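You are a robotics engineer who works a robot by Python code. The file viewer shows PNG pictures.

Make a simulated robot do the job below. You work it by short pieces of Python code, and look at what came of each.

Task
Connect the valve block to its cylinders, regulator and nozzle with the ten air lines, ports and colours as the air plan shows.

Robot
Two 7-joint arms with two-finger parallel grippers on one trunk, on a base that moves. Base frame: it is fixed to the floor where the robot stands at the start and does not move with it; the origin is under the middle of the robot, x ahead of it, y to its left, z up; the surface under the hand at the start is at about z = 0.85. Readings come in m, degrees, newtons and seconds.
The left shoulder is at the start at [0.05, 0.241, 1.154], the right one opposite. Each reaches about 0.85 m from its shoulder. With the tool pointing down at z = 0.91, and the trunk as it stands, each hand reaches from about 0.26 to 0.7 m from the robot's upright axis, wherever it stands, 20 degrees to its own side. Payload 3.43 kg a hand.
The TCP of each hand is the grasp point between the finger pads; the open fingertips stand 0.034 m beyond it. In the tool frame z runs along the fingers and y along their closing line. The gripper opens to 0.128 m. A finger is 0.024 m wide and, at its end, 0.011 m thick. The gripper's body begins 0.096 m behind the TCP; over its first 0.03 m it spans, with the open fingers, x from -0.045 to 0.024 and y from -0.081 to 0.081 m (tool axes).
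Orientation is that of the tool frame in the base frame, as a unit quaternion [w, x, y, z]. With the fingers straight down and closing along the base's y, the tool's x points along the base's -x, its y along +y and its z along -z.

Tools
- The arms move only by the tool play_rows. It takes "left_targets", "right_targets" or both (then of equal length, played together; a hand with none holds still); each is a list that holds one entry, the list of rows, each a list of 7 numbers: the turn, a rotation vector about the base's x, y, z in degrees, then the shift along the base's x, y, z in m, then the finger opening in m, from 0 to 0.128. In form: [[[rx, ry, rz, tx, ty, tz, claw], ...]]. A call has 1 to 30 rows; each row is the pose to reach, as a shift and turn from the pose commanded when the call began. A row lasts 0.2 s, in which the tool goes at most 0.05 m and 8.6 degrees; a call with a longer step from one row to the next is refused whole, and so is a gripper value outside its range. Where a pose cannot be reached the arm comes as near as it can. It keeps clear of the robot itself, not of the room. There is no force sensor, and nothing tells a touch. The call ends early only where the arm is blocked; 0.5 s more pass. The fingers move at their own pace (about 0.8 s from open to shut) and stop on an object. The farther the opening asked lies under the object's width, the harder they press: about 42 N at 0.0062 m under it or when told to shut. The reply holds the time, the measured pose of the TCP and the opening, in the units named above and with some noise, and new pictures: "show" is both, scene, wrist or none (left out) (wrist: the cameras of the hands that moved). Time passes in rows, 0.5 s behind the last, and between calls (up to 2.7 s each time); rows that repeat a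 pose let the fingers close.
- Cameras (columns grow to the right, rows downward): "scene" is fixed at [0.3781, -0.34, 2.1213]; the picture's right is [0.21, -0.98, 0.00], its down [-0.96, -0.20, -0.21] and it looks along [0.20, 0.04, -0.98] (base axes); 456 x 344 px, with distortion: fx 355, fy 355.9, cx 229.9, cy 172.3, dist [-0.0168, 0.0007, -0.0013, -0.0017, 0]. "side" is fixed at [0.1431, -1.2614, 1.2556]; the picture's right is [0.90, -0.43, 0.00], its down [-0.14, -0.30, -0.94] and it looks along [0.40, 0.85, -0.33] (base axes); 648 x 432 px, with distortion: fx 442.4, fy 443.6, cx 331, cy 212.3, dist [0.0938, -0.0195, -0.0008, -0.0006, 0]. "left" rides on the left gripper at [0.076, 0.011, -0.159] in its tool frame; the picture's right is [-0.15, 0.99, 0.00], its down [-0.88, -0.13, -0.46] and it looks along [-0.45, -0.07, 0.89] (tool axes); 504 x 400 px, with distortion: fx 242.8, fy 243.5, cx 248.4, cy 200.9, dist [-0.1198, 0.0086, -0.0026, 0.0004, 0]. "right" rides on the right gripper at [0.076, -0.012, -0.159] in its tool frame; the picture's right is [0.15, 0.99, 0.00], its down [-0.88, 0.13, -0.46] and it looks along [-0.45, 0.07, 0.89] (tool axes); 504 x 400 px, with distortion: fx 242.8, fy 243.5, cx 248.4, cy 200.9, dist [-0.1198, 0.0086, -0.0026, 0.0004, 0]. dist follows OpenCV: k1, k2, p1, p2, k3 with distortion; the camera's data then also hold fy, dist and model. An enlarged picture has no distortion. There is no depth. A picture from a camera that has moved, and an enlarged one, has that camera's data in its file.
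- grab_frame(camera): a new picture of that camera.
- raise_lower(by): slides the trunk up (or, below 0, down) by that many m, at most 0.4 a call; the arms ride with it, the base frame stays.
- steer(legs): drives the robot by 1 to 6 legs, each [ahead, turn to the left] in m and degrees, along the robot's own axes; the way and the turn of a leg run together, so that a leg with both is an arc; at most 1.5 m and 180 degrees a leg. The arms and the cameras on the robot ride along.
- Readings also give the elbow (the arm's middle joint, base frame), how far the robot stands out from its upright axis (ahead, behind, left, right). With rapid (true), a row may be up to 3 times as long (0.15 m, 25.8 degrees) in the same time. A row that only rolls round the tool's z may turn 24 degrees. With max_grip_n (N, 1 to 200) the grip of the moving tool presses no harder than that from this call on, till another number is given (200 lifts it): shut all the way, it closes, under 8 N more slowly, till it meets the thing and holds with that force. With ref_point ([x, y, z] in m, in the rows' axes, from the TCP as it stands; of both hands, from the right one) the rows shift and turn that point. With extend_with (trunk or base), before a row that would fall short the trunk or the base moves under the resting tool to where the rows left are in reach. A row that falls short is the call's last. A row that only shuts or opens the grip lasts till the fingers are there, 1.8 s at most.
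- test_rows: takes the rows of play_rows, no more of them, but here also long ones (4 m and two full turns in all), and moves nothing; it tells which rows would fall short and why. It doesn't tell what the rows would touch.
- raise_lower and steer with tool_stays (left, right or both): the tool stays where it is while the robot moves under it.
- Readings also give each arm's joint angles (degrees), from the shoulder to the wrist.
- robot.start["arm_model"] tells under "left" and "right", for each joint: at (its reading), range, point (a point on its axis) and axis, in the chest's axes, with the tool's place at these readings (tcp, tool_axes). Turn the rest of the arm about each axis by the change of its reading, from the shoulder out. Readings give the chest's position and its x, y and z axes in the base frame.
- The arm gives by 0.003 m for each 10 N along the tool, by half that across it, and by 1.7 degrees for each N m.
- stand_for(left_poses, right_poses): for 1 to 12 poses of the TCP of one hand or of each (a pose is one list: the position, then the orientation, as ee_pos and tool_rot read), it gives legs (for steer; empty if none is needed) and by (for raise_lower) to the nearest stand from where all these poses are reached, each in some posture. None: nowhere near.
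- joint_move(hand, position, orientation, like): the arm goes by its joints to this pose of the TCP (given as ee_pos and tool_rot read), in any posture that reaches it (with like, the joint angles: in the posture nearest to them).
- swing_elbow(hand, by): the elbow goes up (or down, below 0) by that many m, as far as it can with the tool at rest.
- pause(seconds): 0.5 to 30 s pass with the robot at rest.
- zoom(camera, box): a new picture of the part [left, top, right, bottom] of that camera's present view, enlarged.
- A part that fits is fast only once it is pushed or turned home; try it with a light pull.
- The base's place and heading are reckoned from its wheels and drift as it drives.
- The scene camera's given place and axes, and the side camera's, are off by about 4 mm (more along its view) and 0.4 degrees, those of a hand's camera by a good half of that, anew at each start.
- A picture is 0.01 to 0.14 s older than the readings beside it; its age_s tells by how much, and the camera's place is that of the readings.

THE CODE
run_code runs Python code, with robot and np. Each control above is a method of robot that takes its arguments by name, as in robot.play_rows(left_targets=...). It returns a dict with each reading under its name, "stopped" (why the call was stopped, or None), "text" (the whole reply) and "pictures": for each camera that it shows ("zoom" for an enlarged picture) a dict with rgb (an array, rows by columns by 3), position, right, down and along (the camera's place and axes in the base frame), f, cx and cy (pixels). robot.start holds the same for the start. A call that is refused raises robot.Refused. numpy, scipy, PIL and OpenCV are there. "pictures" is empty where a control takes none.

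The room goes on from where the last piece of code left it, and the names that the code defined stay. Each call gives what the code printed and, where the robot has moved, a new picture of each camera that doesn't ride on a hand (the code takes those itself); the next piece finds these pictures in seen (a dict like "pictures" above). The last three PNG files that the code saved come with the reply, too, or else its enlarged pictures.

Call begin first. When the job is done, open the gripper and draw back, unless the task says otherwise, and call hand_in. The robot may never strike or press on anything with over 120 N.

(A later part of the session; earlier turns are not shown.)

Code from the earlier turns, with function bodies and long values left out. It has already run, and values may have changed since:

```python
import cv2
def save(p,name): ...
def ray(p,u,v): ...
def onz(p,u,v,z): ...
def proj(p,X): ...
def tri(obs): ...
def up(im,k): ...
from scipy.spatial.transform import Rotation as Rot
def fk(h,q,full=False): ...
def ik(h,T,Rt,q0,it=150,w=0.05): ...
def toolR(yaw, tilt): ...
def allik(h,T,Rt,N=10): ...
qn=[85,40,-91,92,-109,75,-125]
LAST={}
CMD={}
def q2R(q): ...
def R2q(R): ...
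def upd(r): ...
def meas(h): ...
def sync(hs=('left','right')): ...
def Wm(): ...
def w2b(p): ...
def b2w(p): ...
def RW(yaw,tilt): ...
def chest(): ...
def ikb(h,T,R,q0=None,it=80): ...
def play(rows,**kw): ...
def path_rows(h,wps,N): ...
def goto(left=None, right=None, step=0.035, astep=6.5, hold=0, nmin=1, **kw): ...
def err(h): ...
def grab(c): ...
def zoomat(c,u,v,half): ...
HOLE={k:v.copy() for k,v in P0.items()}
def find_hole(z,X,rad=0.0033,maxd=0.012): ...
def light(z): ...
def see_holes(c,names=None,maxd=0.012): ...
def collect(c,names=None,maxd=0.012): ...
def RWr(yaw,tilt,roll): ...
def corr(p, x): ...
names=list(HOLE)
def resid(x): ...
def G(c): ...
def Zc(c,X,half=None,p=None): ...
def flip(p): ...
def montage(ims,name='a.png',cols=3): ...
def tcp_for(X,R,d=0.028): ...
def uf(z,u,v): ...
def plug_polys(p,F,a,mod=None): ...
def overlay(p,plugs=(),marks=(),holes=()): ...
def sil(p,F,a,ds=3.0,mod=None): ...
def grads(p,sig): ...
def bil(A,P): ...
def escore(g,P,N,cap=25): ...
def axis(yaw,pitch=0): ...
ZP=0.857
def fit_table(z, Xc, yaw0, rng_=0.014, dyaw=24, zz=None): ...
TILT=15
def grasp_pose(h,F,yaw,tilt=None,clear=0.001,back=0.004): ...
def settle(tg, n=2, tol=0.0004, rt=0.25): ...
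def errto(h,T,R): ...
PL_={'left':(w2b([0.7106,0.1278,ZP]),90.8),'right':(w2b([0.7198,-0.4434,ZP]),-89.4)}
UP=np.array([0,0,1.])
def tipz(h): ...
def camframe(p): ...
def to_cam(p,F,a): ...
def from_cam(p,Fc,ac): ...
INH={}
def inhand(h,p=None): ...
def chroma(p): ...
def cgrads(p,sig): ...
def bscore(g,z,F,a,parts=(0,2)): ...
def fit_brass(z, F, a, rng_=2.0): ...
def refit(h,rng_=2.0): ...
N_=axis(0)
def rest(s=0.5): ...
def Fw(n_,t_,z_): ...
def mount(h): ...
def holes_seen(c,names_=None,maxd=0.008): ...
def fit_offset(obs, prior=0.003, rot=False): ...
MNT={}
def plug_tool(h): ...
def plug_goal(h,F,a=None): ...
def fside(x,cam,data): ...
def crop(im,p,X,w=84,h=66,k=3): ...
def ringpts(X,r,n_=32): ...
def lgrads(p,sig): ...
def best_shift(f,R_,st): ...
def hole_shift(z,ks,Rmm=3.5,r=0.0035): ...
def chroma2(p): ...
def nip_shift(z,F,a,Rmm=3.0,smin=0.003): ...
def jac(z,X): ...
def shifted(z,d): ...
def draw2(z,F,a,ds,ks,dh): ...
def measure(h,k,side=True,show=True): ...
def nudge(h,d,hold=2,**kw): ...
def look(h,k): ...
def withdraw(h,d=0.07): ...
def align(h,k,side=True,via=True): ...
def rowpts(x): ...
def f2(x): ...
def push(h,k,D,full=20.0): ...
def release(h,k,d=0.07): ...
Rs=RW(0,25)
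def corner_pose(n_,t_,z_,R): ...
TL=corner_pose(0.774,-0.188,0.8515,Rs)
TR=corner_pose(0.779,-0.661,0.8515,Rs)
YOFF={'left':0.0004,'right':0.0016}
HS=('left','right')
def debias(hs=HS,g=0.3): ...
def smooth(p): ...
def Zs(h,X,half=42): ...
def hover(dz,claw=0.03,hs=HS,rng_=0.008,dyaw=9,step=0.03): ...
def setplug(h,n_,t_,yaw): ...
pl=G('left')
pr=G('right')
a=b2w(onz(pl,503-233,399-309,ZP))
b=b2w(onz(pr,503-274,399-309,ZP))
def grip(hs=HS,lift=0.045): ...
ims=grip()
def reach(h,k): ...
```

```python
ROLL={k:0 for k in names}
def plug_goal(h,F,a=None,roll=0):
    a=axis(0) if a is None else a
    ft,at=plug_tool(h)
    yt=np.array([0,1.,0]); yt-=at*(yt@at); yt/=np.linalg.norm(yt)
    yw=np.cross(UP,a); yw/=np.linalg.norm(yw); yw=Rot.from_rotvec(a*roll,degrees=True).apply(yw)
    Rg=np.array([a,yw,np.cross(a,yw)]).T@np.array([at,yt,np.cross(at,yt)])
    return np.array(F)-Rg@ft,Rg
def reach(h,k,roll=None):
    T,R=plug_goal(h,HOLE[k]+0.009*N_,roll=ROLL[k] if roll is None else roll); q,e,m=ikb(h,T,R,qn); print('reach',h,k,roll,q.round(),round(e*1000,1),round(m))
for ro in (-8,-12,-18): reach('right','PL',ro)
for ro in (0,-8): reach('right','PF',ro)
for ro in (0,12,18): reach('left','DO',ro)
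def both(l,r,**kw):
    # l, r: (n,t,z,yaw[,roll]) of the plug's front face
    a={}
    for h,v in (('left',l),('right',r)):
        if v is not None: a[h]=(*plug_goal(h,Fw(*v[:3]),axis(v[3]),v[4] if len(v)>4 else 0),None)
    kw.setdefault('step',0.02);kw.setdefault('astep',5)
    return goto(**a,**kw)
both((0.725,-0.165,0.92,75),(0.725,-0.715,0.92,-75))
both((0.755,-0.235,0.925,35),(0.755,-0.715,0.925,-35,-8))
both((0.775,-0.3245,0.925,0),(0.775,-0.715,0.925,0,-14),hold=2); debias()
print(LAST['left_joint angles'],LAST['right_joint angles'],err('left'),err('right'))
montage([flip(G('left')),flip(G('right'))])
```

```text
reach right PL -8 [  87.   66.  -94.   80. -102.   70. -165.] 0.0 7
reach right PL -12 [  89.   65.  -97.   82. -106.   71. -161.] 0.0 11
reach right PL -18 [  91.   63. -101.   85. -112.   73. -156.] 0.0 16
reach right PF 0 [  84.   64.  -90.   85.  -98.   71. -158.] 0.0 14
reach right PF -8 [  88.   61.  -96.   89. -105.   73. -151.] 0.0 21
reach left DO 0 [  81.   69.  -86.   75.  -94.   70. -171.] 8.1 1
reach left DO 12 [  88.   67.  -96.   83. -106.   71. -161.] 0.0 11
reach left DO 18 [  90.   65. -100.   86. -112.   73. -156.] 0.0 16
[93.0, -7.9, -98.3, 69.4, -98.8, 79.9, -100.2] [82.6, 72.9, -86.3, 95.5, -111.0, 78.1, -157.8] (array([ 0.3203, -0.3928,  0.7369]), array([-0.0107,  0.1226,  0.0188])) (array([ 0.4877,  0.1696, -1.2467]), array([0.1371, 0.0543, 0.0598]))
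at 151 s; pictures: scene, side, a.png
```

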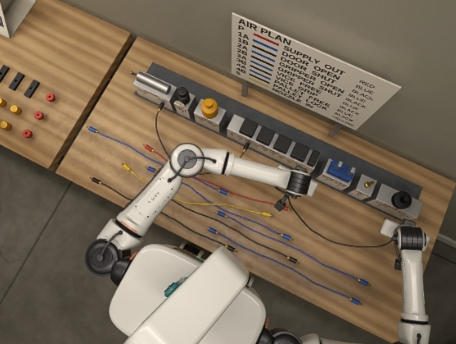

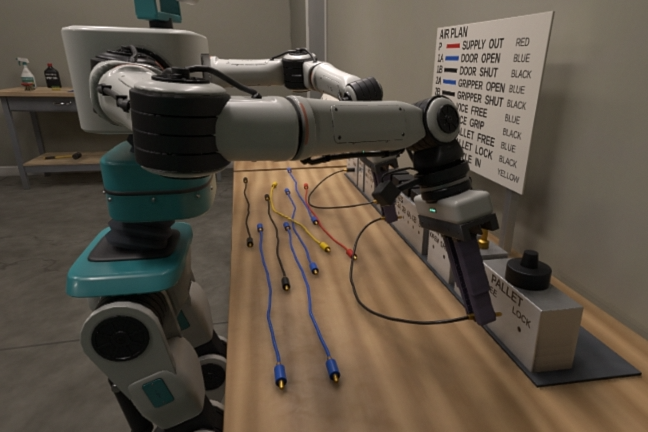

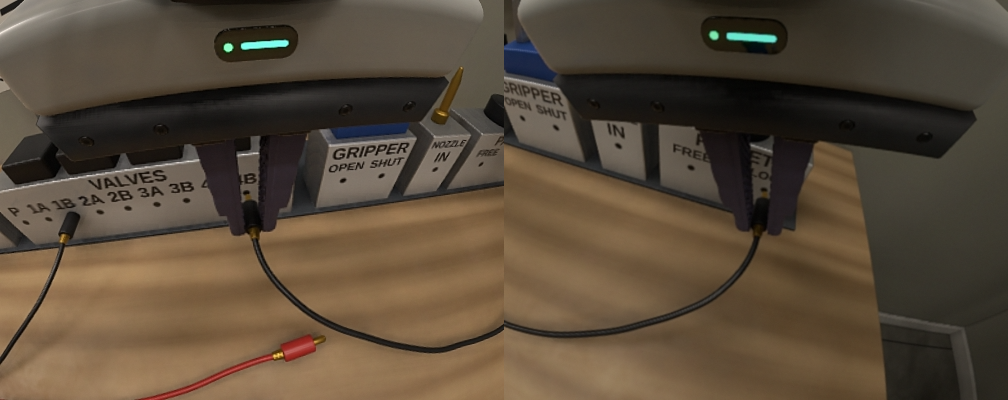

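```python
ROLL['PL']=-18;ROLL['PF']=-8;ROLL['DO']=18
def align(h,k,side=True,via=True):
    if via: goto(**{h:(*plug_goal(h,HOLE[k]-0.024*N_+0.028*UP,roll=ROLL[k]),None)},step=0.025)
    goto(**{h:(*plug_goal(h,HOLE[k]-0.020*N_,roll=ROLL[k]),None)},step=0.008,hold=2); rest()
    for i in range(3):
        D,ims=measure(h,k,side)
        if np.hypot(D[1],D[2])<0.55 or i==2: break
        assert np.hypot(D[1],D[2])<7
        nudge(h,[0,-D[1],-D[2]]); rest()
    print(LAST[h+'_joint angles'])
    return D,ims
D,ims=align('right','PL')
montage(ims)
```

```text
right PL: tip-hole (n,t,z) mm [-11.19   2.91   0.61] corr [-3.   2.1  0.9] res 0.2 | wrist hole [-2.3  0.5] 0.49 nip [-0.3 -0.3] 0.39 | side hole [ 0.3 -0.3] 0.35 nip [-4.2 -2.2] 0.47 | axis [1.    0.    0.003]
right PL: tip-hole (n,t,z) mm [-11.08  -0.16  -0.44] corr [-0.5  2.7  1. ] res 0.3 | wrist hole [-2.5 -1.6] 0.67 nip [-0.2 -0.3] 0.39 | side hole [ 0.3 -0.3] 0.35 nip [-1.8 -3. ] 0.47 | axis [1.    0.001 0.004]
[79.9, 68.7, -88.0, 92.2, -116.5, 76.0, -155.3]
at 154 s; pictures: scene, side, a.png
```

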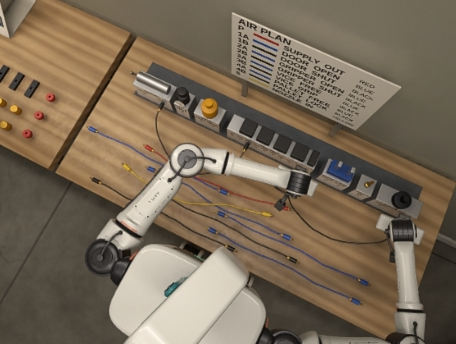

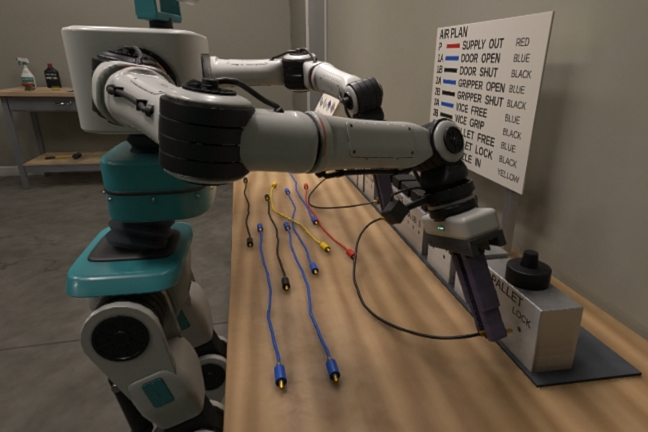

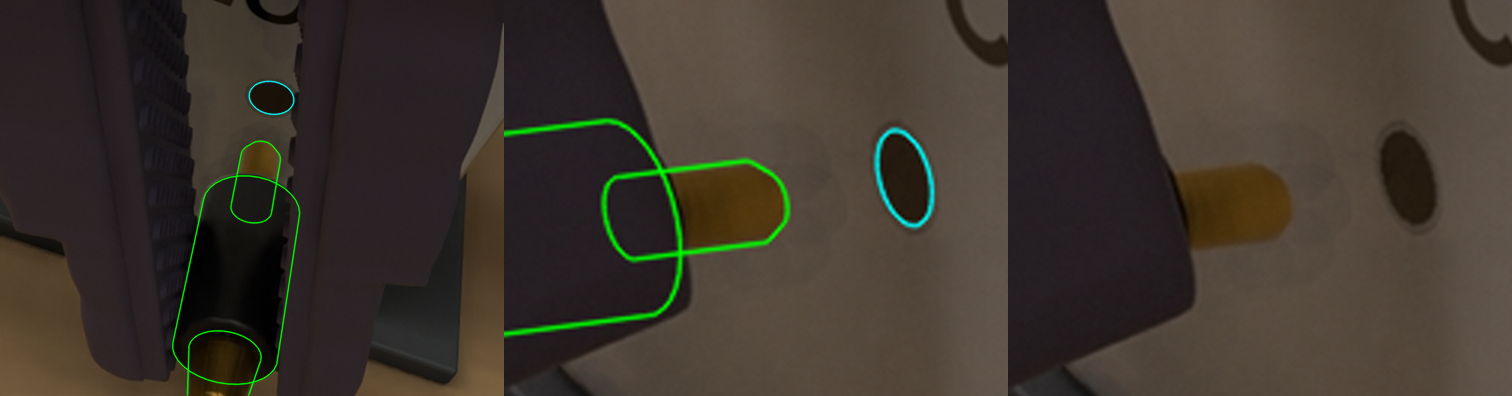

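```python
def fine(h,k,side=True,D=None):
    for i in range(4):
        if D is None: D,ims=measure(h,k,side)
        if (np.hypot(D[1],D[2])<0.55 and D[0]>-8.5) or i==3: break
        assert np.hypot(D[1],D[2])<7
        nudge(h,[max(-2,min(5,-6.8-D[0])),-D[1],-D[2]]); rest(); D=None
    return D,ims
def align(h,k,side=True,via=True):
    if via: goto(**{h:(*plug_goal(h,HOLE[k]-0.024*N_+0.028*UP,roll=ROLL[k]),None)},step=0.025)
    goto(**{h:(*plug_goal(h,HOLE[k]-0.020*N_,roll=ROLL[k]),None)},step=0.008,hold=2); rest()
    D,ims=fine(h,k,side); print(LAST[h+'_joint angles'])
    return D,ims
D,ims=fine('right','PL',D=D)
ok,i2=push('right','PL',D)
montage(ims+i2)
```

```text
right PL: tip-hole (n,t,z) mm [-6.53  0.19 -0.11] corr [-1.6  3.1  0.4] res 0.1 | wrist hole [-3.2 -0.5] 0.71 nip [-0.2 -0.3] 0.40 | side hole [ 0.3 -0.2] 0.33 nip [-3.3 -2.4] 0.47 | axis [1.    0.001 0.004]
  in 5: give [-1.1  0.8 -0. ] pitch 0.41 yaw -0.20 w 0.0137
  home: give [-8.5  1.4  0.9] pitch 1.19 yaw -0.34 w 0.0137
  pull: give [ 1.1 -0.   0.2] pitch -0.14 yaw -0.01 w 0.0137
  rest: give [-1.9  0.   0.3] pitch 0.17 yaw -0.08 w 0.0137
at 163 s; pictures: scene, side, a.png
```

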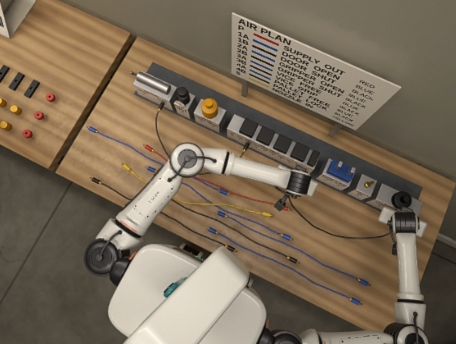

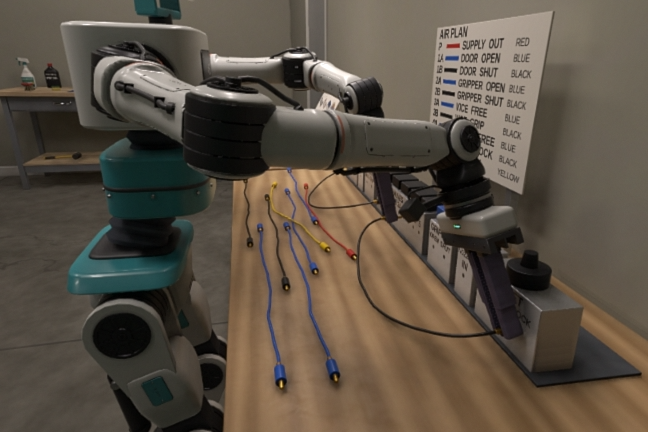

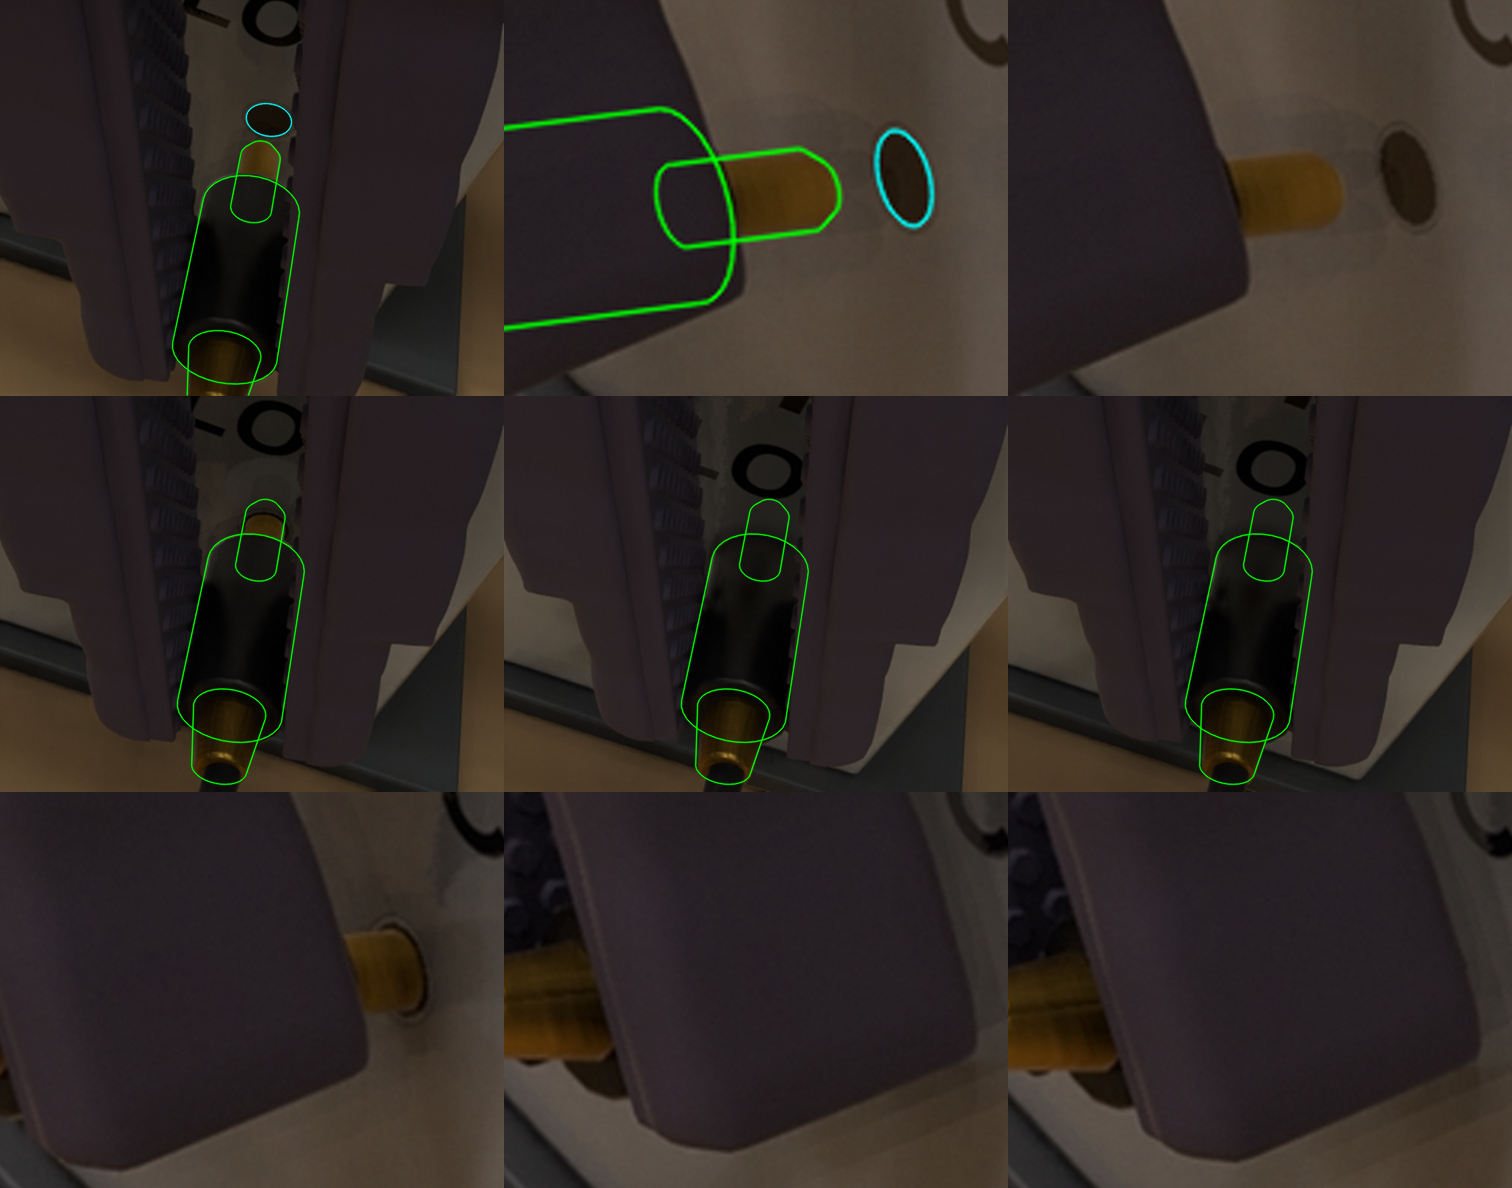

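```python
def parkR(): goto(right=(Fw(0.57,-0.47,1.07),RW(-30,TILT),0.03))
def small(im,k=0.66): return cv2.resize(im,None,fx=k,fy=k,interpolation=cv2.INTER_AREA)
def insert(h,k,side=True,via=True):
    D,ims=align(h,k,side,via)
    if np.hypot(D[1],D[2])>0.9 or not -10<D[0]<-4: print('NOT ALIGNED'); return False,ims
    ok,i2=push(h,k,D)
    if not ok: return False,ims+i2
    return True,[ims[0],i2[0],i2[1],i2[2],ims[1] if side else ims[0],i2[3],i2[4],i2[5]]
def show(ims,name='a.png',cols=4,k=0.66): montage([small(i,k) for i in ims],name,cols)
release('right','PL'); parkR()
ok,ims=insert('left','4B'); print(ok)
show(ims)
```

```text
left 4B: tip-hole (n,t,z) mm [-10.21   0.26  -1.31] corr [0.  0.8 0.1] res 0.2 | wrist hole [-1.3  0.3] 0.78 nip [-0.4  0.3] 0.40 | side hole [0. 0.] 0.62 nip [-0.3 -0.3] 0.50 | axis [ 1.     0.004 -0.005]
left 4B: tip-hole (n,t,z) mm [-6.51 -0.24  0.65] corr [-1.5 -0.2 -0.9] res 0.3 | wrist hole [-0.   1.9] 0.80 nip [-0.5  0.3] 0.41 | side hole [ 0.1 -0. ] 0.49 nip [-1.5  1.1] 0.50 | axis [ 1.     0.002 -0.004]
left 4B: tip-hole (n,t,z) mm [-6.5  -0.26 -0.44] corr [-1.4  0.4  0.2] res 0.4 | wrist hole [-0.7  1.2] 0.79 nip [-0.5  0.3] 0.42 | side hole [ 0.1 -0.1] 0.50 nip [-1.6 -0.2] 0.50 | axis [ 1.     0.003 -0.005]
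[89.5, -9.8, -100.3, 62.3, -100.1, 76.6, -104.4]
  in 5: give [-2.6 -1.  -0.9] pitch 0.25 yaw 0.14 w 0.0137
  home: give [-8.3 -1.1 -0.4] pitch 0.61 yaw -0.19 w 0.0137
  pull: give [ 2.5 -0.1 -1.7] pitch -0.72 yaw -0.03 w 0.0137
  rest: give [-0.5 -0.2 -1.5] pitch -0.11 yaw 0.00 w 0.0137
True
at 181 s; pictures: scene, side, a.png
```

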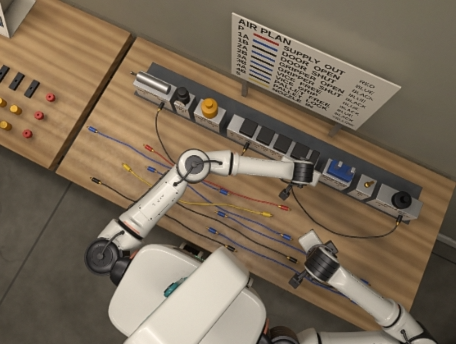

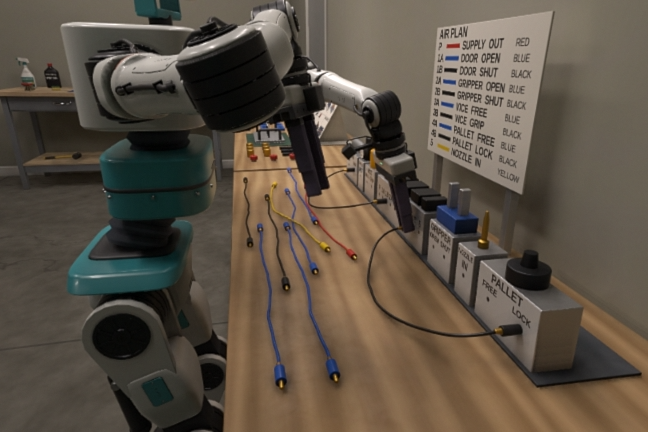

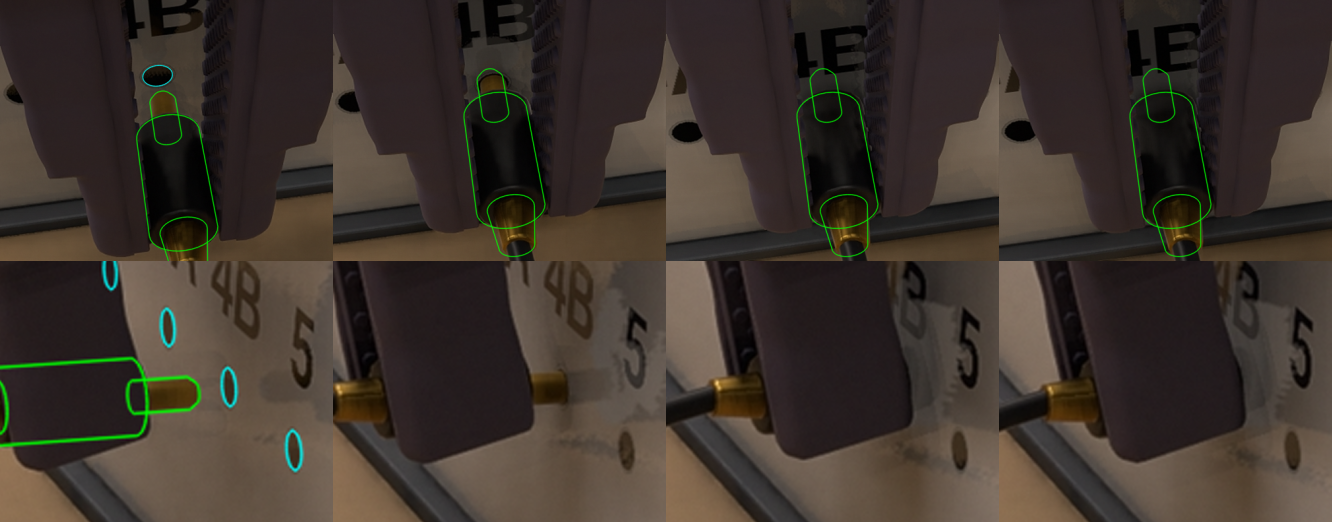

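```python
release('left','4B')
def survey(tl=0.10,tr=-0.42,n_=0.60,z_=1.06):
    goto(left=(Fw(n_,tl,z_),RW(10,8),0.10),right=(Fw(n_,tr,z_),RW(-10,8),0.10),hold=3); debias()
    global SV
    SV={h:smooth(G(h)) for h in HS}
    montage([up(flip(SV[h])[130:],1.5) for h in HS],'s.png')
def at(h,u,v):
    # pixel of the survey montage -> table point
    if h=='right': u-=756
    return b2w(onz(SV[h],503-(u+0.5)/1.5+0.5,399-(130+(v+0.5)/1.5-0.5),ZP))
survey()
for k in ('P','1A'):
    for ro in (0,12): reach('right',k,ro)
for ro in (0,-12): reach('left','5',ro)
```

```text
reach right P 0 [  86.  -22.  -97.   40. -102.   77. -116.] 0.2 1
reach right P 12 [  85.   -9.  -96.   58. -101.   67. -109.] 0.0 14
reach right 1A 0 [  87.  -14.  -98.   52. -101.   76. -112.] 0.0 9
reach right 1A 12 [  86.   -3.  -96.   65. -101.   66. -108.] 0.0 20
reach left 5 0 [  86.  -20.  -97.   43. -102.   77. -114.] 0.0 3
reach left 5 -12 [  86.   -7.  -96.   60. -101.   67. -108.] 0.0 16
at 187 s; pictures: scene, side, s.png
```

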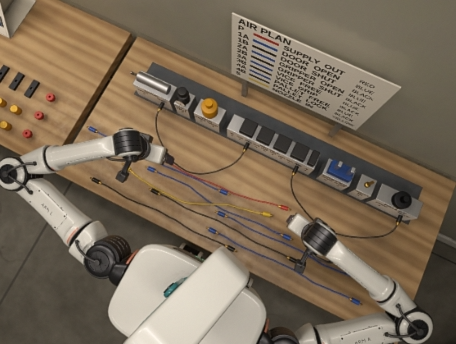

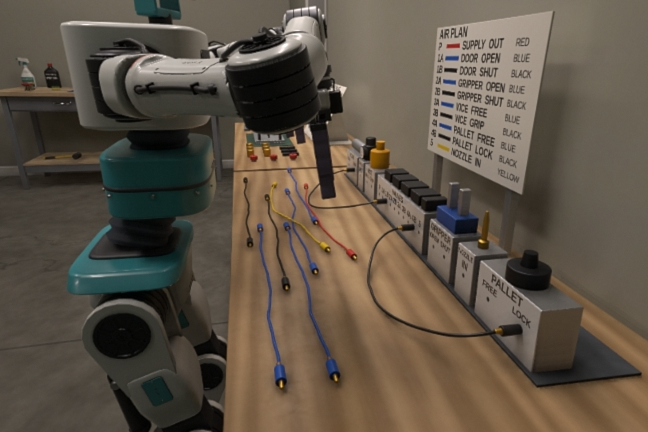

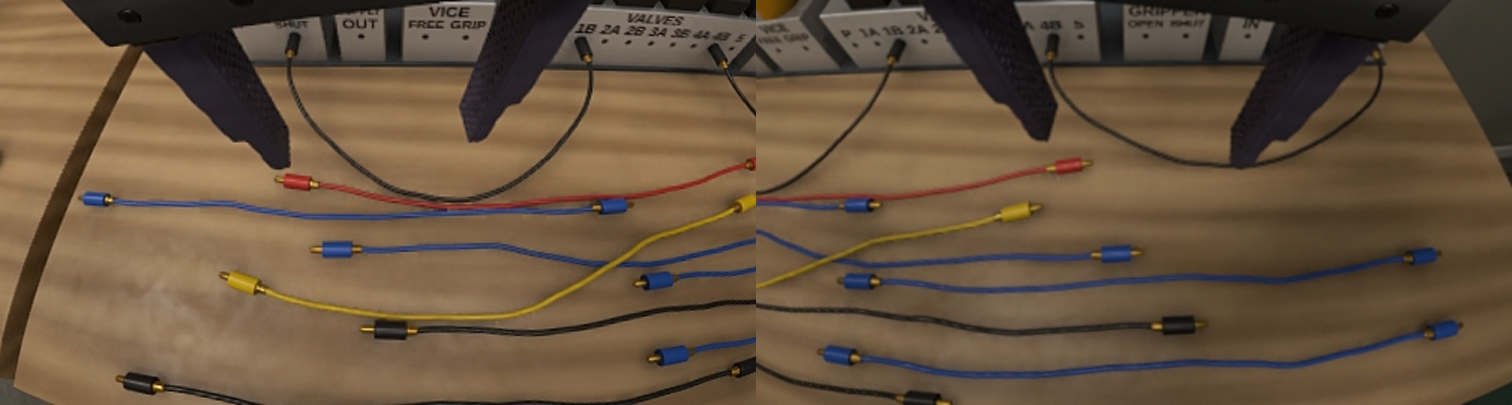

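```python
ROLL['P']=12;ROLL['1A']=10;ROLL['5']=-12
def setpx(h,b,tp,cam=None):
    c=at(cam or h,*b);d=at(cam or h,*tp)-c; yw=np.degrees(np.arctan2(d[1],d[0])); setplug(h,c[0],c[1],yw); print(h,c,round(yw))
def approach(claw=0.028,hs=HS):
    ims=hover(0.08,claw,hs,rng_=0.008,dyaw=15)
    i2=hover(0.025,claw,hs,rng_=0.003,dyaw=3)
    print([LAST[h+'_joint angles'] for h in hs])
    return i2
setpx('left',(297,181),(277,178));setpx('right',(1070,165),(1092,162))
ims=approach()
show(ims+[flip(G('left')),flip(G('right'))])
```

```text
left [0.6461 0.1899 0.857 ] 83
right [ 0.6674 -0.3525  0.857 ] -82
left plug [0.6472 0.2032 0.857 ] 83.3 score 0.51 moved [-0.5  0.4  0. ] err [ 0.1 -0.4  0.6]
right plug [ 0.6708 -0.3632  0.857 ] -81.4 score 0.43 moved [1.7 2.1 0. ] err [-0.1 -0.5 -0.1]
left plug [0.6473 0.2037 0.857 ] 83.6 score 0.47 moved [0.1 0.5 0. ] err [ 0.5 -0.2  0.5]
right plug [ 0.6706 -0.363   0.857 ] -81.5 score 0.39 moved [-0.3  0.3  0. ] err [-0.2  0.1  1.2]
[[86.9, 72.1, -101.1, 116.5, -108.9, 87.7, -49.5], [85.3, 24.1, -98.3, 104.1, -101.5, 95.3, -18.4]]
at 191 s; pictures: scene, side, a.png
```

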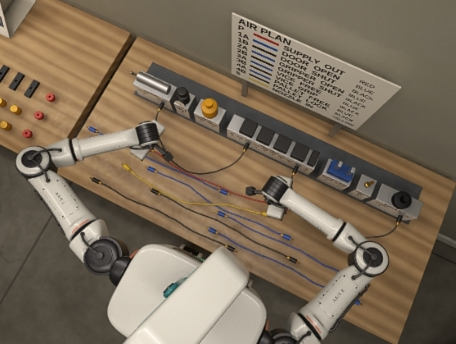

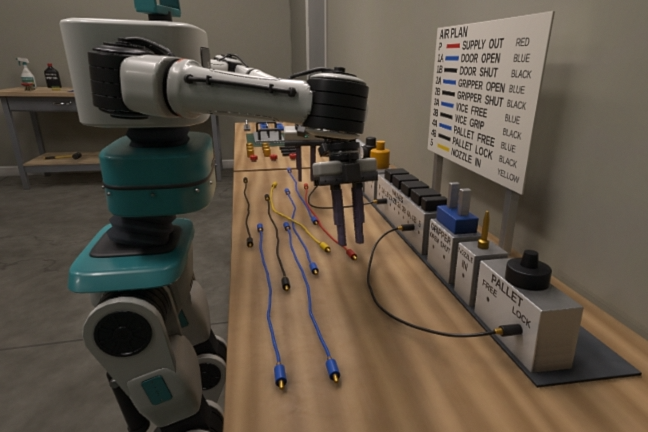

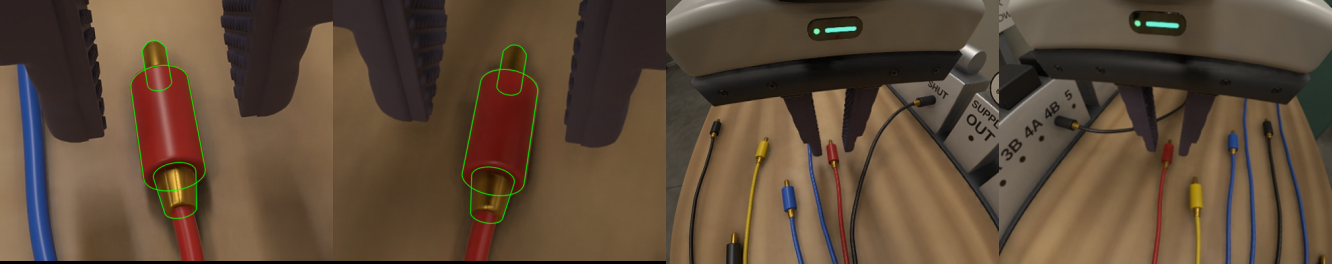

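```python
goto(left=(None,None,0.024),right=(None,None,0.024),hold=2)
ims=grip(lift=0.08)
both((0.70,0.215,0.96,55),(0.70,-0.30,0.96,-55))
both((0.765,0.19,0.96,20),(0.765,-0.18,0.96,-20,6))
both((0.775,0.15,0.945,0),(0.775,-0.075,0.945,0,12),hold=2); debias()
print(LAST['left_joint angles'],LAST['right_joint angles'])
show(ims+[flip(G('left')),flip(G('right'))])
```

```text
left at grip [-0.016   0.0005  0.0347] [-0.9659 -0.0038  0.2588] 0.43 tipz 0.851
right at grip [-0.016   0.0013  0.0347] [-0.9659 -0.0041  0.2588] 0.4 tipz 0.8514
left width 0.0136 nipple shift px [-2.7  0.2] 0.51
right width 0.0136 nipple shift px [-2.4 -2. ] 0.38
[88.7, 69.4, -91.8, 104.4, -100.3, 75.2, -142.8] [87.9, -4.1, -91.8, 74.2, -104.4, 73.5, -98.7]
at 203 s; pictures: scene, side, a.png
```

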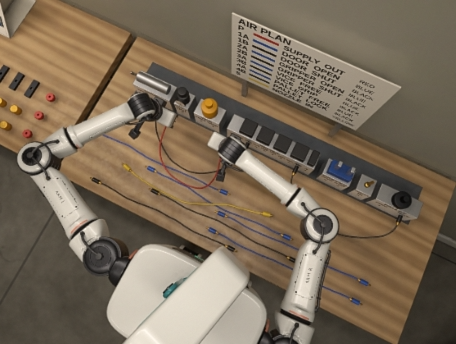

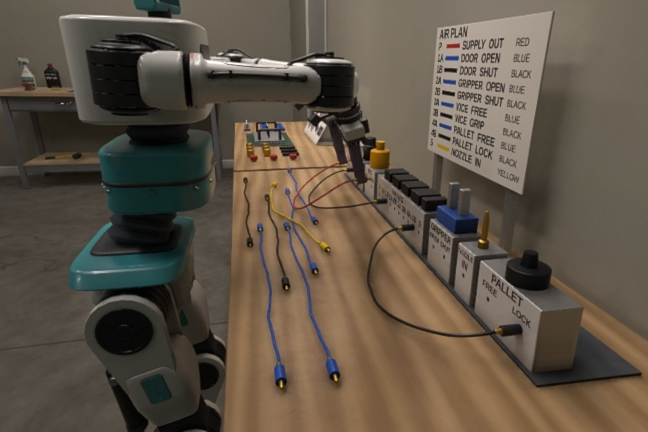

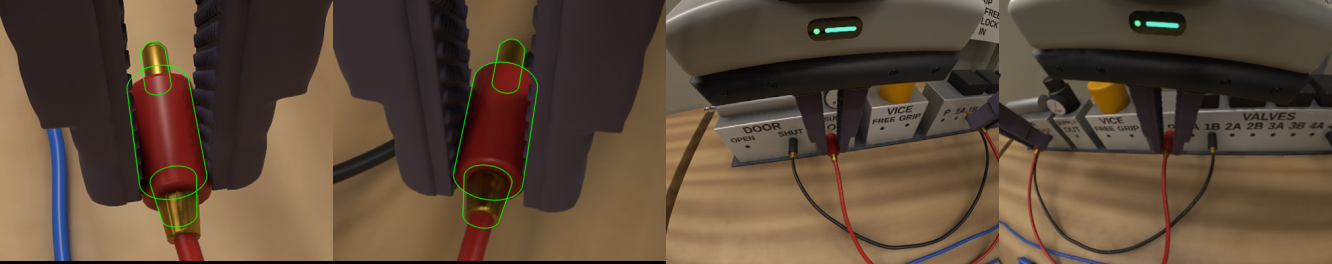

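```python
rest()
def views(h):
    o='right' if h=='left' else 'left'
    p=G(h);F,a=inhand(h,p); C=F-0.013*a
    z=Zc(h,C,p=p); zs=Zc('side',C); zo=Zc(o,C)
    return [overlay(z,[(F,a)]),crop(overlay(zs,[(F,a)]),zs,C),overlay(zo,[(F,a)])]
montage(views('left')+views('right'))
```

```text
at 204 s; pictures: scene, side, a.png
```

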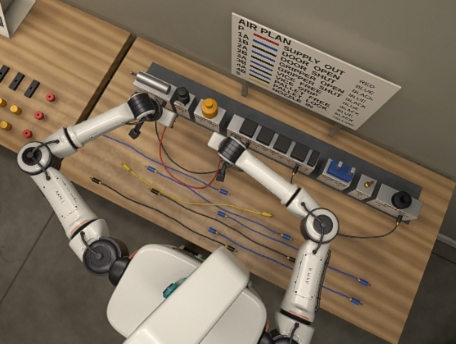

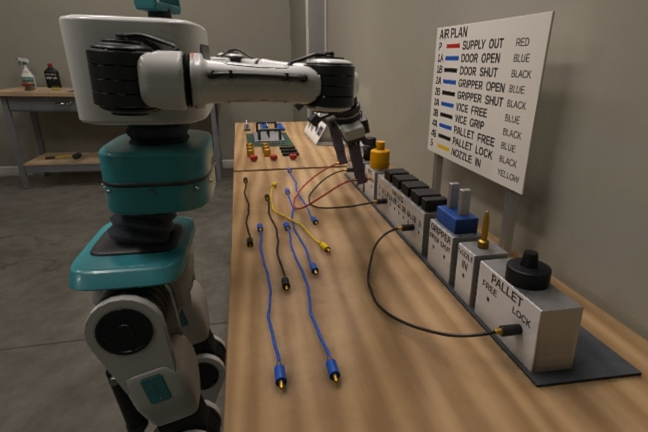

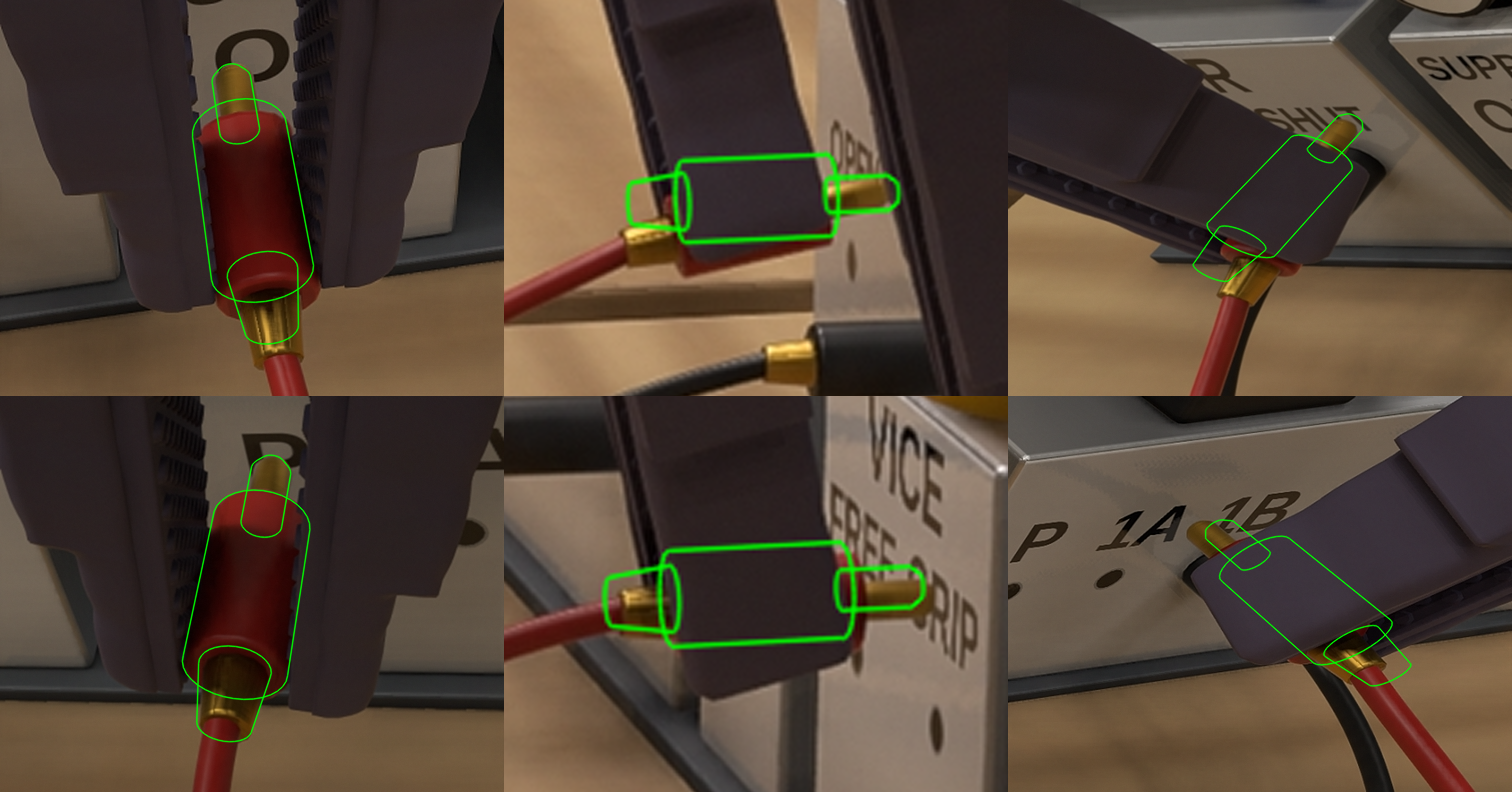

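```python
both((0.755,0.15,0.93,0),None)
ok,ims=insert('right','P'); print(ok)
show(ims)
```

```text
right P: tip-hole (n,t,z) mm [-8.76 -2.03 -1.3 ] corr [ 1.4 -0.6 -0.7] res 0.1 | wrist hole [ 0.7 -0.8] 0.74 nip [-0.2 -0.3] 0.42 | side hole [-0.1 -0.1] 0.61 nip [1.5 0.7] 0.47 | axis [ 1.    -0.003  0.001]
right P: tip-hole (n,t,z) mm [-6.88  0.33  0.09] corr [ 0.9 -1.1 -1.3] res 0.4 | wrist hole [1.2 0. ] 0.72 nip [-0.2 -0.3] 0.43 | side hole [-0.1 -0.1] 0.61 nip [1.2 1.4] 0.46 | axis [ 1.    -0.003  0.002]
[83.5, -7.3, -94.5, 65.6, -106.2, 68.7, -103.0]
  in 5: give [-1.  -0.2  0.1] pitch 0.25 yaw -0.08 w 0.0136
  home: give [-4.8  0.1  0.8] pitch 0.90 yaw 0.21 w 0.0136
  pull: give [2.9 0.  0.3] pitch -0.31 yaw 0.00 w 0.0136
  rest: give [-0.1  0.1  0.5] pitch 0.03 yaw 0.03 w 0.0136
True
at 216 s; pictures: scene, side, a.png
```

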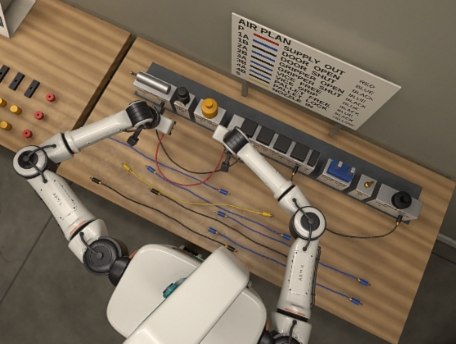

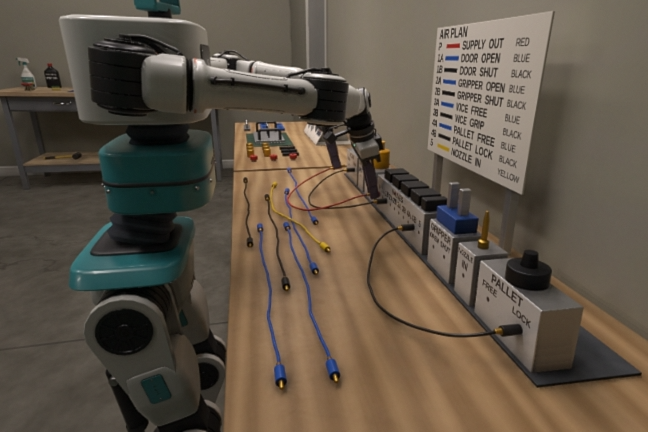

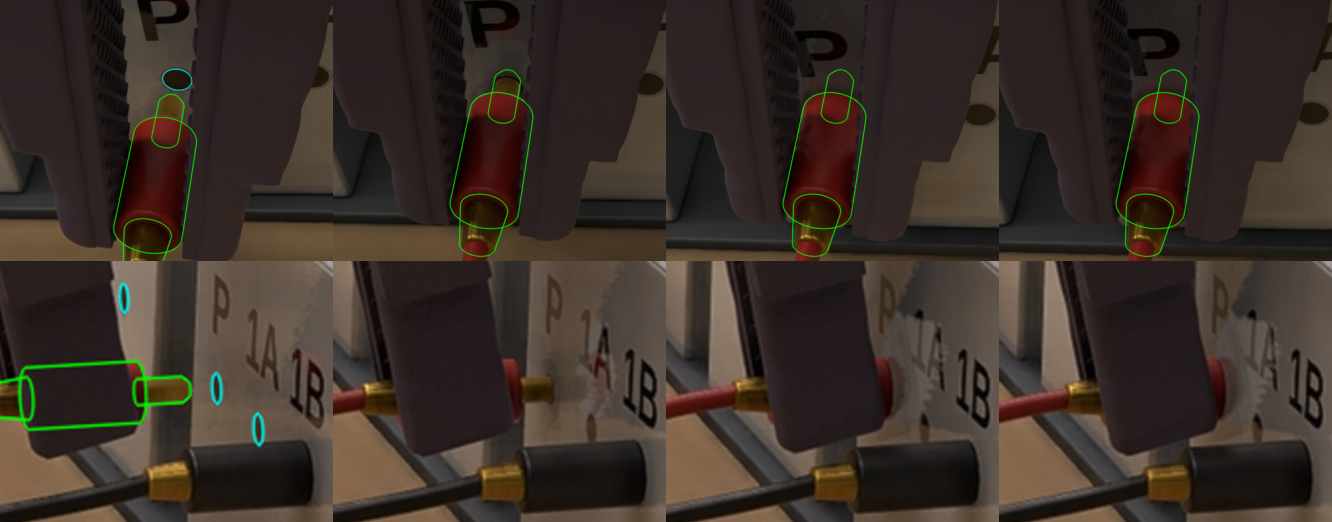

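```python
release('right','P'); parkR()
both((0.765,0.125,0.90,10),None)
T,R=CMD['left']; dz=(T+R@np.array([0.012,0,0.034]))[2]-0.8545
goto(left=(T-UP*dz,None,None),step=0.006,hold=2); print(err('left'),tipz('left'))
F,a=inhand('left')
goto(left=(None,None,0.017),hold=2);goto(left=(None,None,0.028),hold=2)
goto(left=(CMD['left'][0]+UP*0.022,None,None),step=0.01,hold=2)
PL_['left']=(np.array([F[0],F[1],ZP]),10)
ims=hover(0.025,0.028,('left',),rng_=0.008,dyaw=18)
F,yw=PL_['left']; C=F-0.013*axis(yw); zs=Zc('side',C)
montage(ims+[crop(overlay(zs,[(F,axis(yw))]),zs,C),flip(G('left'))])
```

```text
(array([-0.1997, -0.8406,  1.1527]), array([-0.1271, -0.0895, -0.0154])) 0.855649627513807
left plug [0.7712 0.127  0.857 ] -5.9 score 0.36 moved [5.3 1.9 0. ] err [-0.4  0.2 -0.4]
at 229 s; pictures: scene, side, a.png
```

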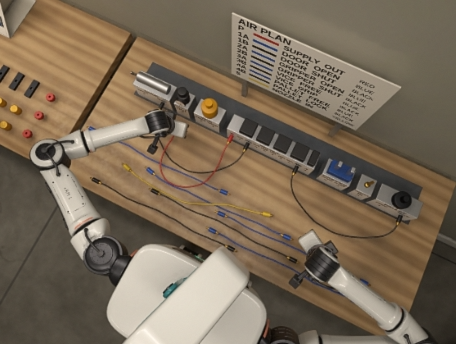

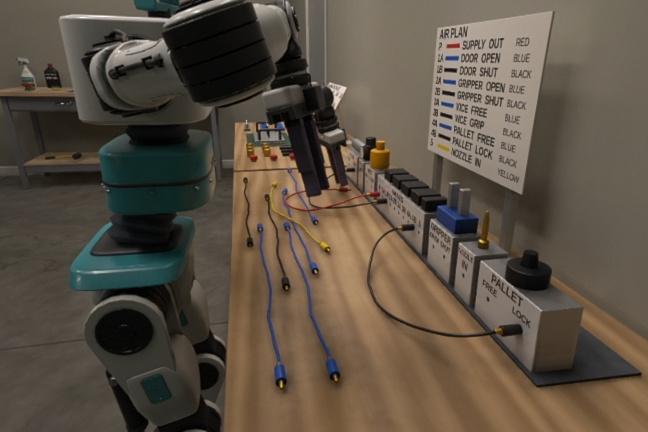

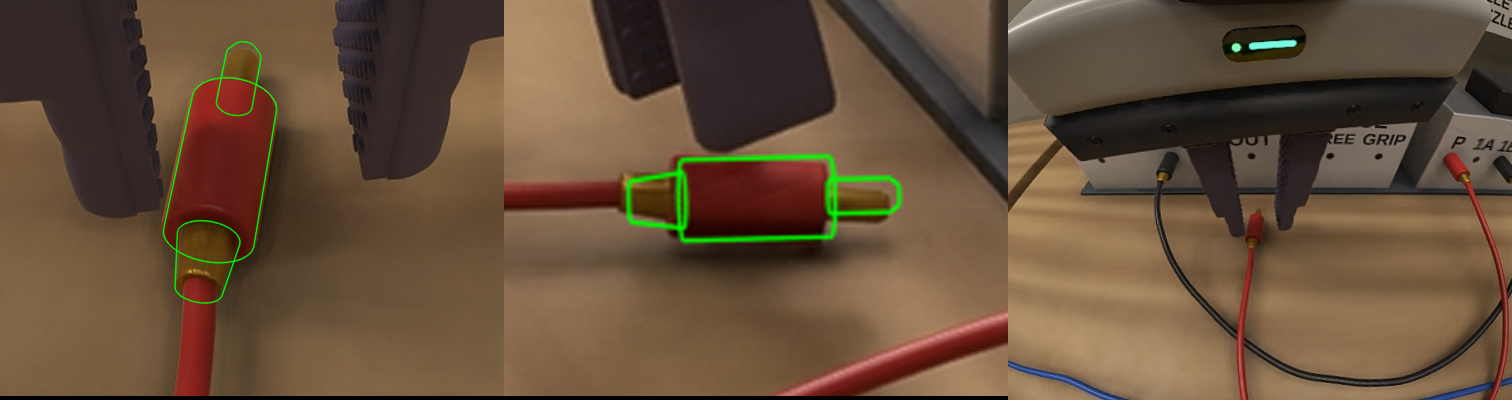

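```python
def part_shift(z,F,a,part,Rmm=3.0,d0=np.zeros(2)):
    sc=z['f']/((F-z['position'])@z['along'])/1000; sig=max(1.0,0.25*sc)
    im=z['rgb'].astype(np.float32); c=np.clip((im[...,1]-im[...,2])/(im.sum(2)+25),0.05,0.24)*2
    c=cv2.GaussianBlur(c,(0,0),sig); g=(cv2.Sobel(c,cv2.CV_32F,1,0)/8*sig*2.5,cv2.Sobel(c,cv2.CV_32F,0,1)/8*sig*2.5)
    P,N,I=sil(z,F,a,ds=1.0); P=P[I==part]+d0;N=N[I==part]
    def f(x):
        d=-(bil(g[0],P+x)*N[:,0]+bil(g[1],P+x)*N[:,1]); return (d/(np.abs(d)+0.15)).mean()
    x,s_=best_shift(f,Rmm*sc,max(1,0.35*sc)); return x+d0,s_
def pitch_check(h,apply=True):
    p=G(h);F,a=inhand(h,p); C=F-0.013*a; z=Zc(h,C,p=p); zs=Zc('side',C)
    out=[]
    for q,Rm in ((z,2.5),(zs,5.0)):
        dn,s1=part_shift(q,F,a,0,Rm); df,s2=part_shift(q,F,a,2,Rm)
        e=np.cross(UP,a);e/=np.linalg.norm(e);u=np.cross(a,e)
        if q is zs:
            ax=(proj(q,F)-proj(q,C))[0]; nn=np.array([-ax[1],ax[0]]); J=(proj(q,C+u*0.001)-proj(q,C))[0]@nn
            pit=np.degrees((dn-df)@nn/J/37.0)
        else:
            J=(proj(q,C+u*0.001)-proj(q,C))[0]; pit=np.degrees((dn-df)@J/(J@J)/45.0)
        out.append(pit); print(f'  {h} pitch by {q["cam"]}: {pit:.1f} (scores {s1:.2f} {s2:.2f}) nip {dn.round(1)} fer {df.round(1)}')
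    return out,[overlay(z,[(F,a)]),crop(overlay(zs,[(F,a)]),zs,C)]
def set_pitch(h,deg):
    p=G(h);F,a=inhand(h,p); e=np.cross(UP,a);e/=np.linalg.norm(e)
    a2=Rot.from_rotvec(-e*deg,degrees=True).apply(a); tip=F+0.006*a; INH[h]=to_cam(p,tip-0.006*a2,a2)
def grip(hs=HS,lift=0.045,tilt=None,clear=-0.0006):
    tg={h:grasp_pose(h,*PL_[h],tilt=tilt,clear=clear) for h in hs}
    goto(**{h:(T,R,None) for h,(T,R) in tg.items()},hold=2,step=0.008)
    for h in hs:
        F,yw=PL_[h]; C=F-0.013*axis(yw); z=Zs(h,C); F2,y2,sc=fit_table(z,C,yw,0.002,0)
        T,R=CMD[h]; ft=R.T@(F2-T); at=R.T@axis(y2); print(h,'at grip',ft,at,round(sc,2),'tipz',round(tipz(h),4),'err',err(h)[0].round(1))
        ft[1]=YOFF[h]; at[1]=-0.003; at/=np.linalg.norm(at); o,M=MNT[h]; INH[h]=(M.T@(ft-o),M.T@at)
    goto(**{h:(None,None,0.018) for h in hs},hold=1); goto(**{h:(None,None,0.005) for h in hs},hold=4)
    goto(**{h:(CMD[h][0]+UP*0.01,None,None) for h in hs},step=0.004)
    goto(**{h:(CMD[h][0]+UP*(lift-0.01),None,None) for h in hs},step=0.012,hold=2); debias(hs)
    ims=[]
    for h in hs:
        p=G(h);F,a=inhand(h,p); z=Zc(h,F-0.013*a,p=p); dp,s_=part_shift(z,F,a,0,2);df,s2=part_shift(z,F,a,2,3); print(h,'width',LAST[h+'_gripper_width'],'nipple shift px',dp.round(1),'ferrule',df.round(1)); ims.append(overlay(z,[(F,a)]))
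    return ims
ims=hover(0.012,0.026,('left',),rng_=0.003,dyaw=3)
ims=grip(('left',),tilt=12)
both((0.775,0.131,0.905,0),None,hold=2);rest()
o,i2=pitch_check('left')
montage(ims+i2)
```

```text
left plug [0.7712 0.126  0.857 ] -4.6 score 0.36 moved [ 0.  -0.9  0. ] err [ 0.2  0.7 -0.2]
left at grip [-0.0156  0.0005  0.0321] [-0.9781 -0.0073  0.2079] 0.35 tipz 0.8497 err [ 0.6 -0.9  0.2]
left width 0.0136 nipple shift px [-3.1 -5.6] ferrule [-0.9 26.6]
  left pitch by left: -10.3 (scores 0.43 0.44) nip [-3.3 -5.7] fer [-0.6 26.8]
  left pitch by side: -4.2 (scores 0.56 0.50) nip [-2.5  4.4] fer [-1.  -0.7]
at 237 s; pictures: scene, side, a.png
```

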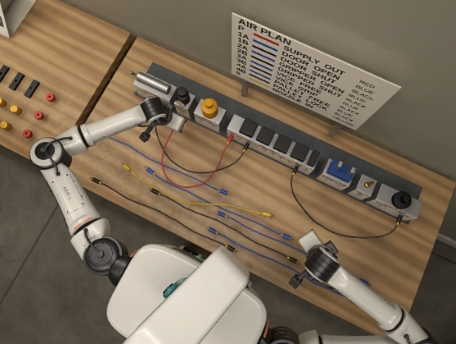

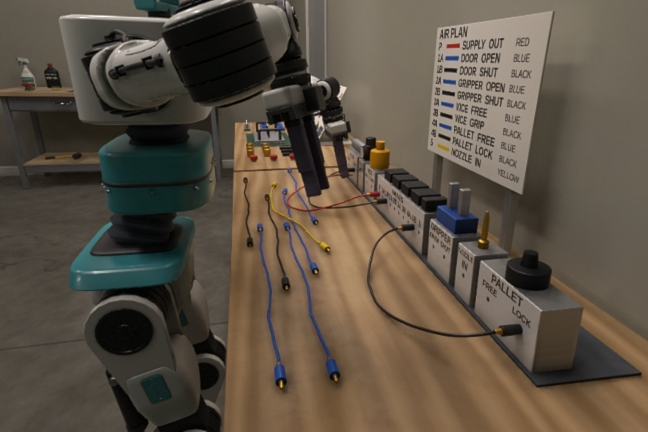

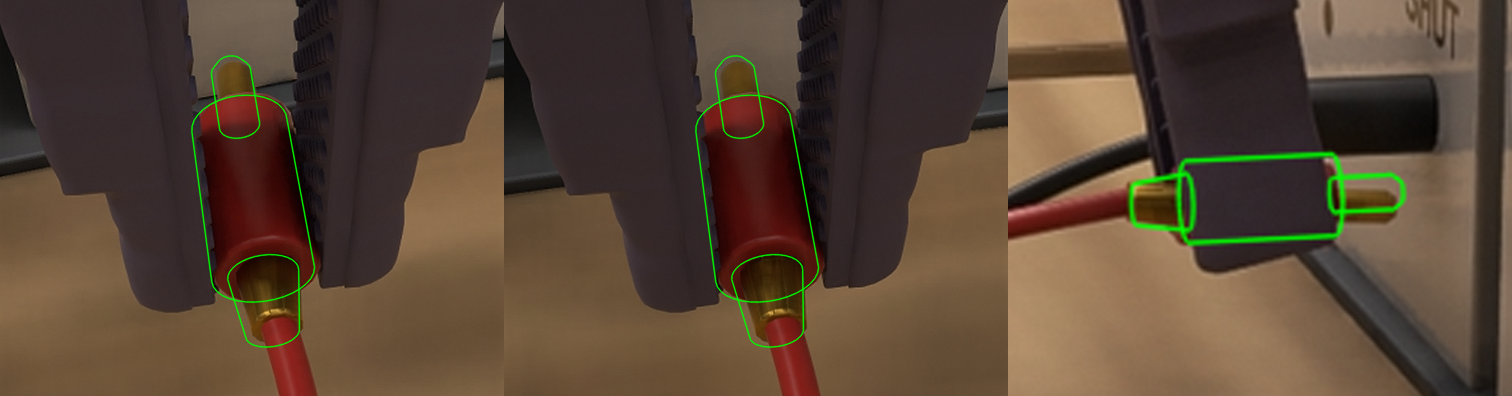

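```python
set_pitch('left',-4.0)
ok,ims=insert('left','SUP',via=False); print(ok)
show(ims)
```

```text
left SUP: tip-hole (n,t,z) mm [-9.47 -1.38 -1.71] corr [-1.3 -1.2 -0.9] res 0.1 | wrist hole [0.9 0.5] 0.76 nip [-0.5 -0.9] 0.43 | side hole [-0.1  0.3] 0.58 nip [-1.1  1.5] 0.46 | axis [ 1.    -0.002 -0.001]
left SUP: tip-hole (n,t,z) mm [-6.78  0.03  0.29] corr [-0.3 -0.3 -1.1] res 0.3 | wrist hole [-0.2  0.2] 0.75 nip [-0.6 -0.9] 0.44 | side hole [-0.1  0.4] 0.59 nip [-0.3  1.6] 0.47 | axis [ 1.    -0.002 -0.002]
[81.7, 64.0, -91.4, 100.1, -105.5, 69.5, -140.3]
  in 5: give [-1.8  2.5 -0.3] pitch 0.13 yaw 0.01 w 0.0136
  home: give [-8.1  1.9  0.1] pitch 0.90 yaw 0.21 w 0.0136
  pull: give [3.4 1.1 0.3] pitch -0.38 yaw 0.18 w 0.0136
  rest: give [0.4 1.  0.5] pitch 0.08 yaw 0.19 w 0.0136
True
at 247 s; pictures: scene, side, a.png
```

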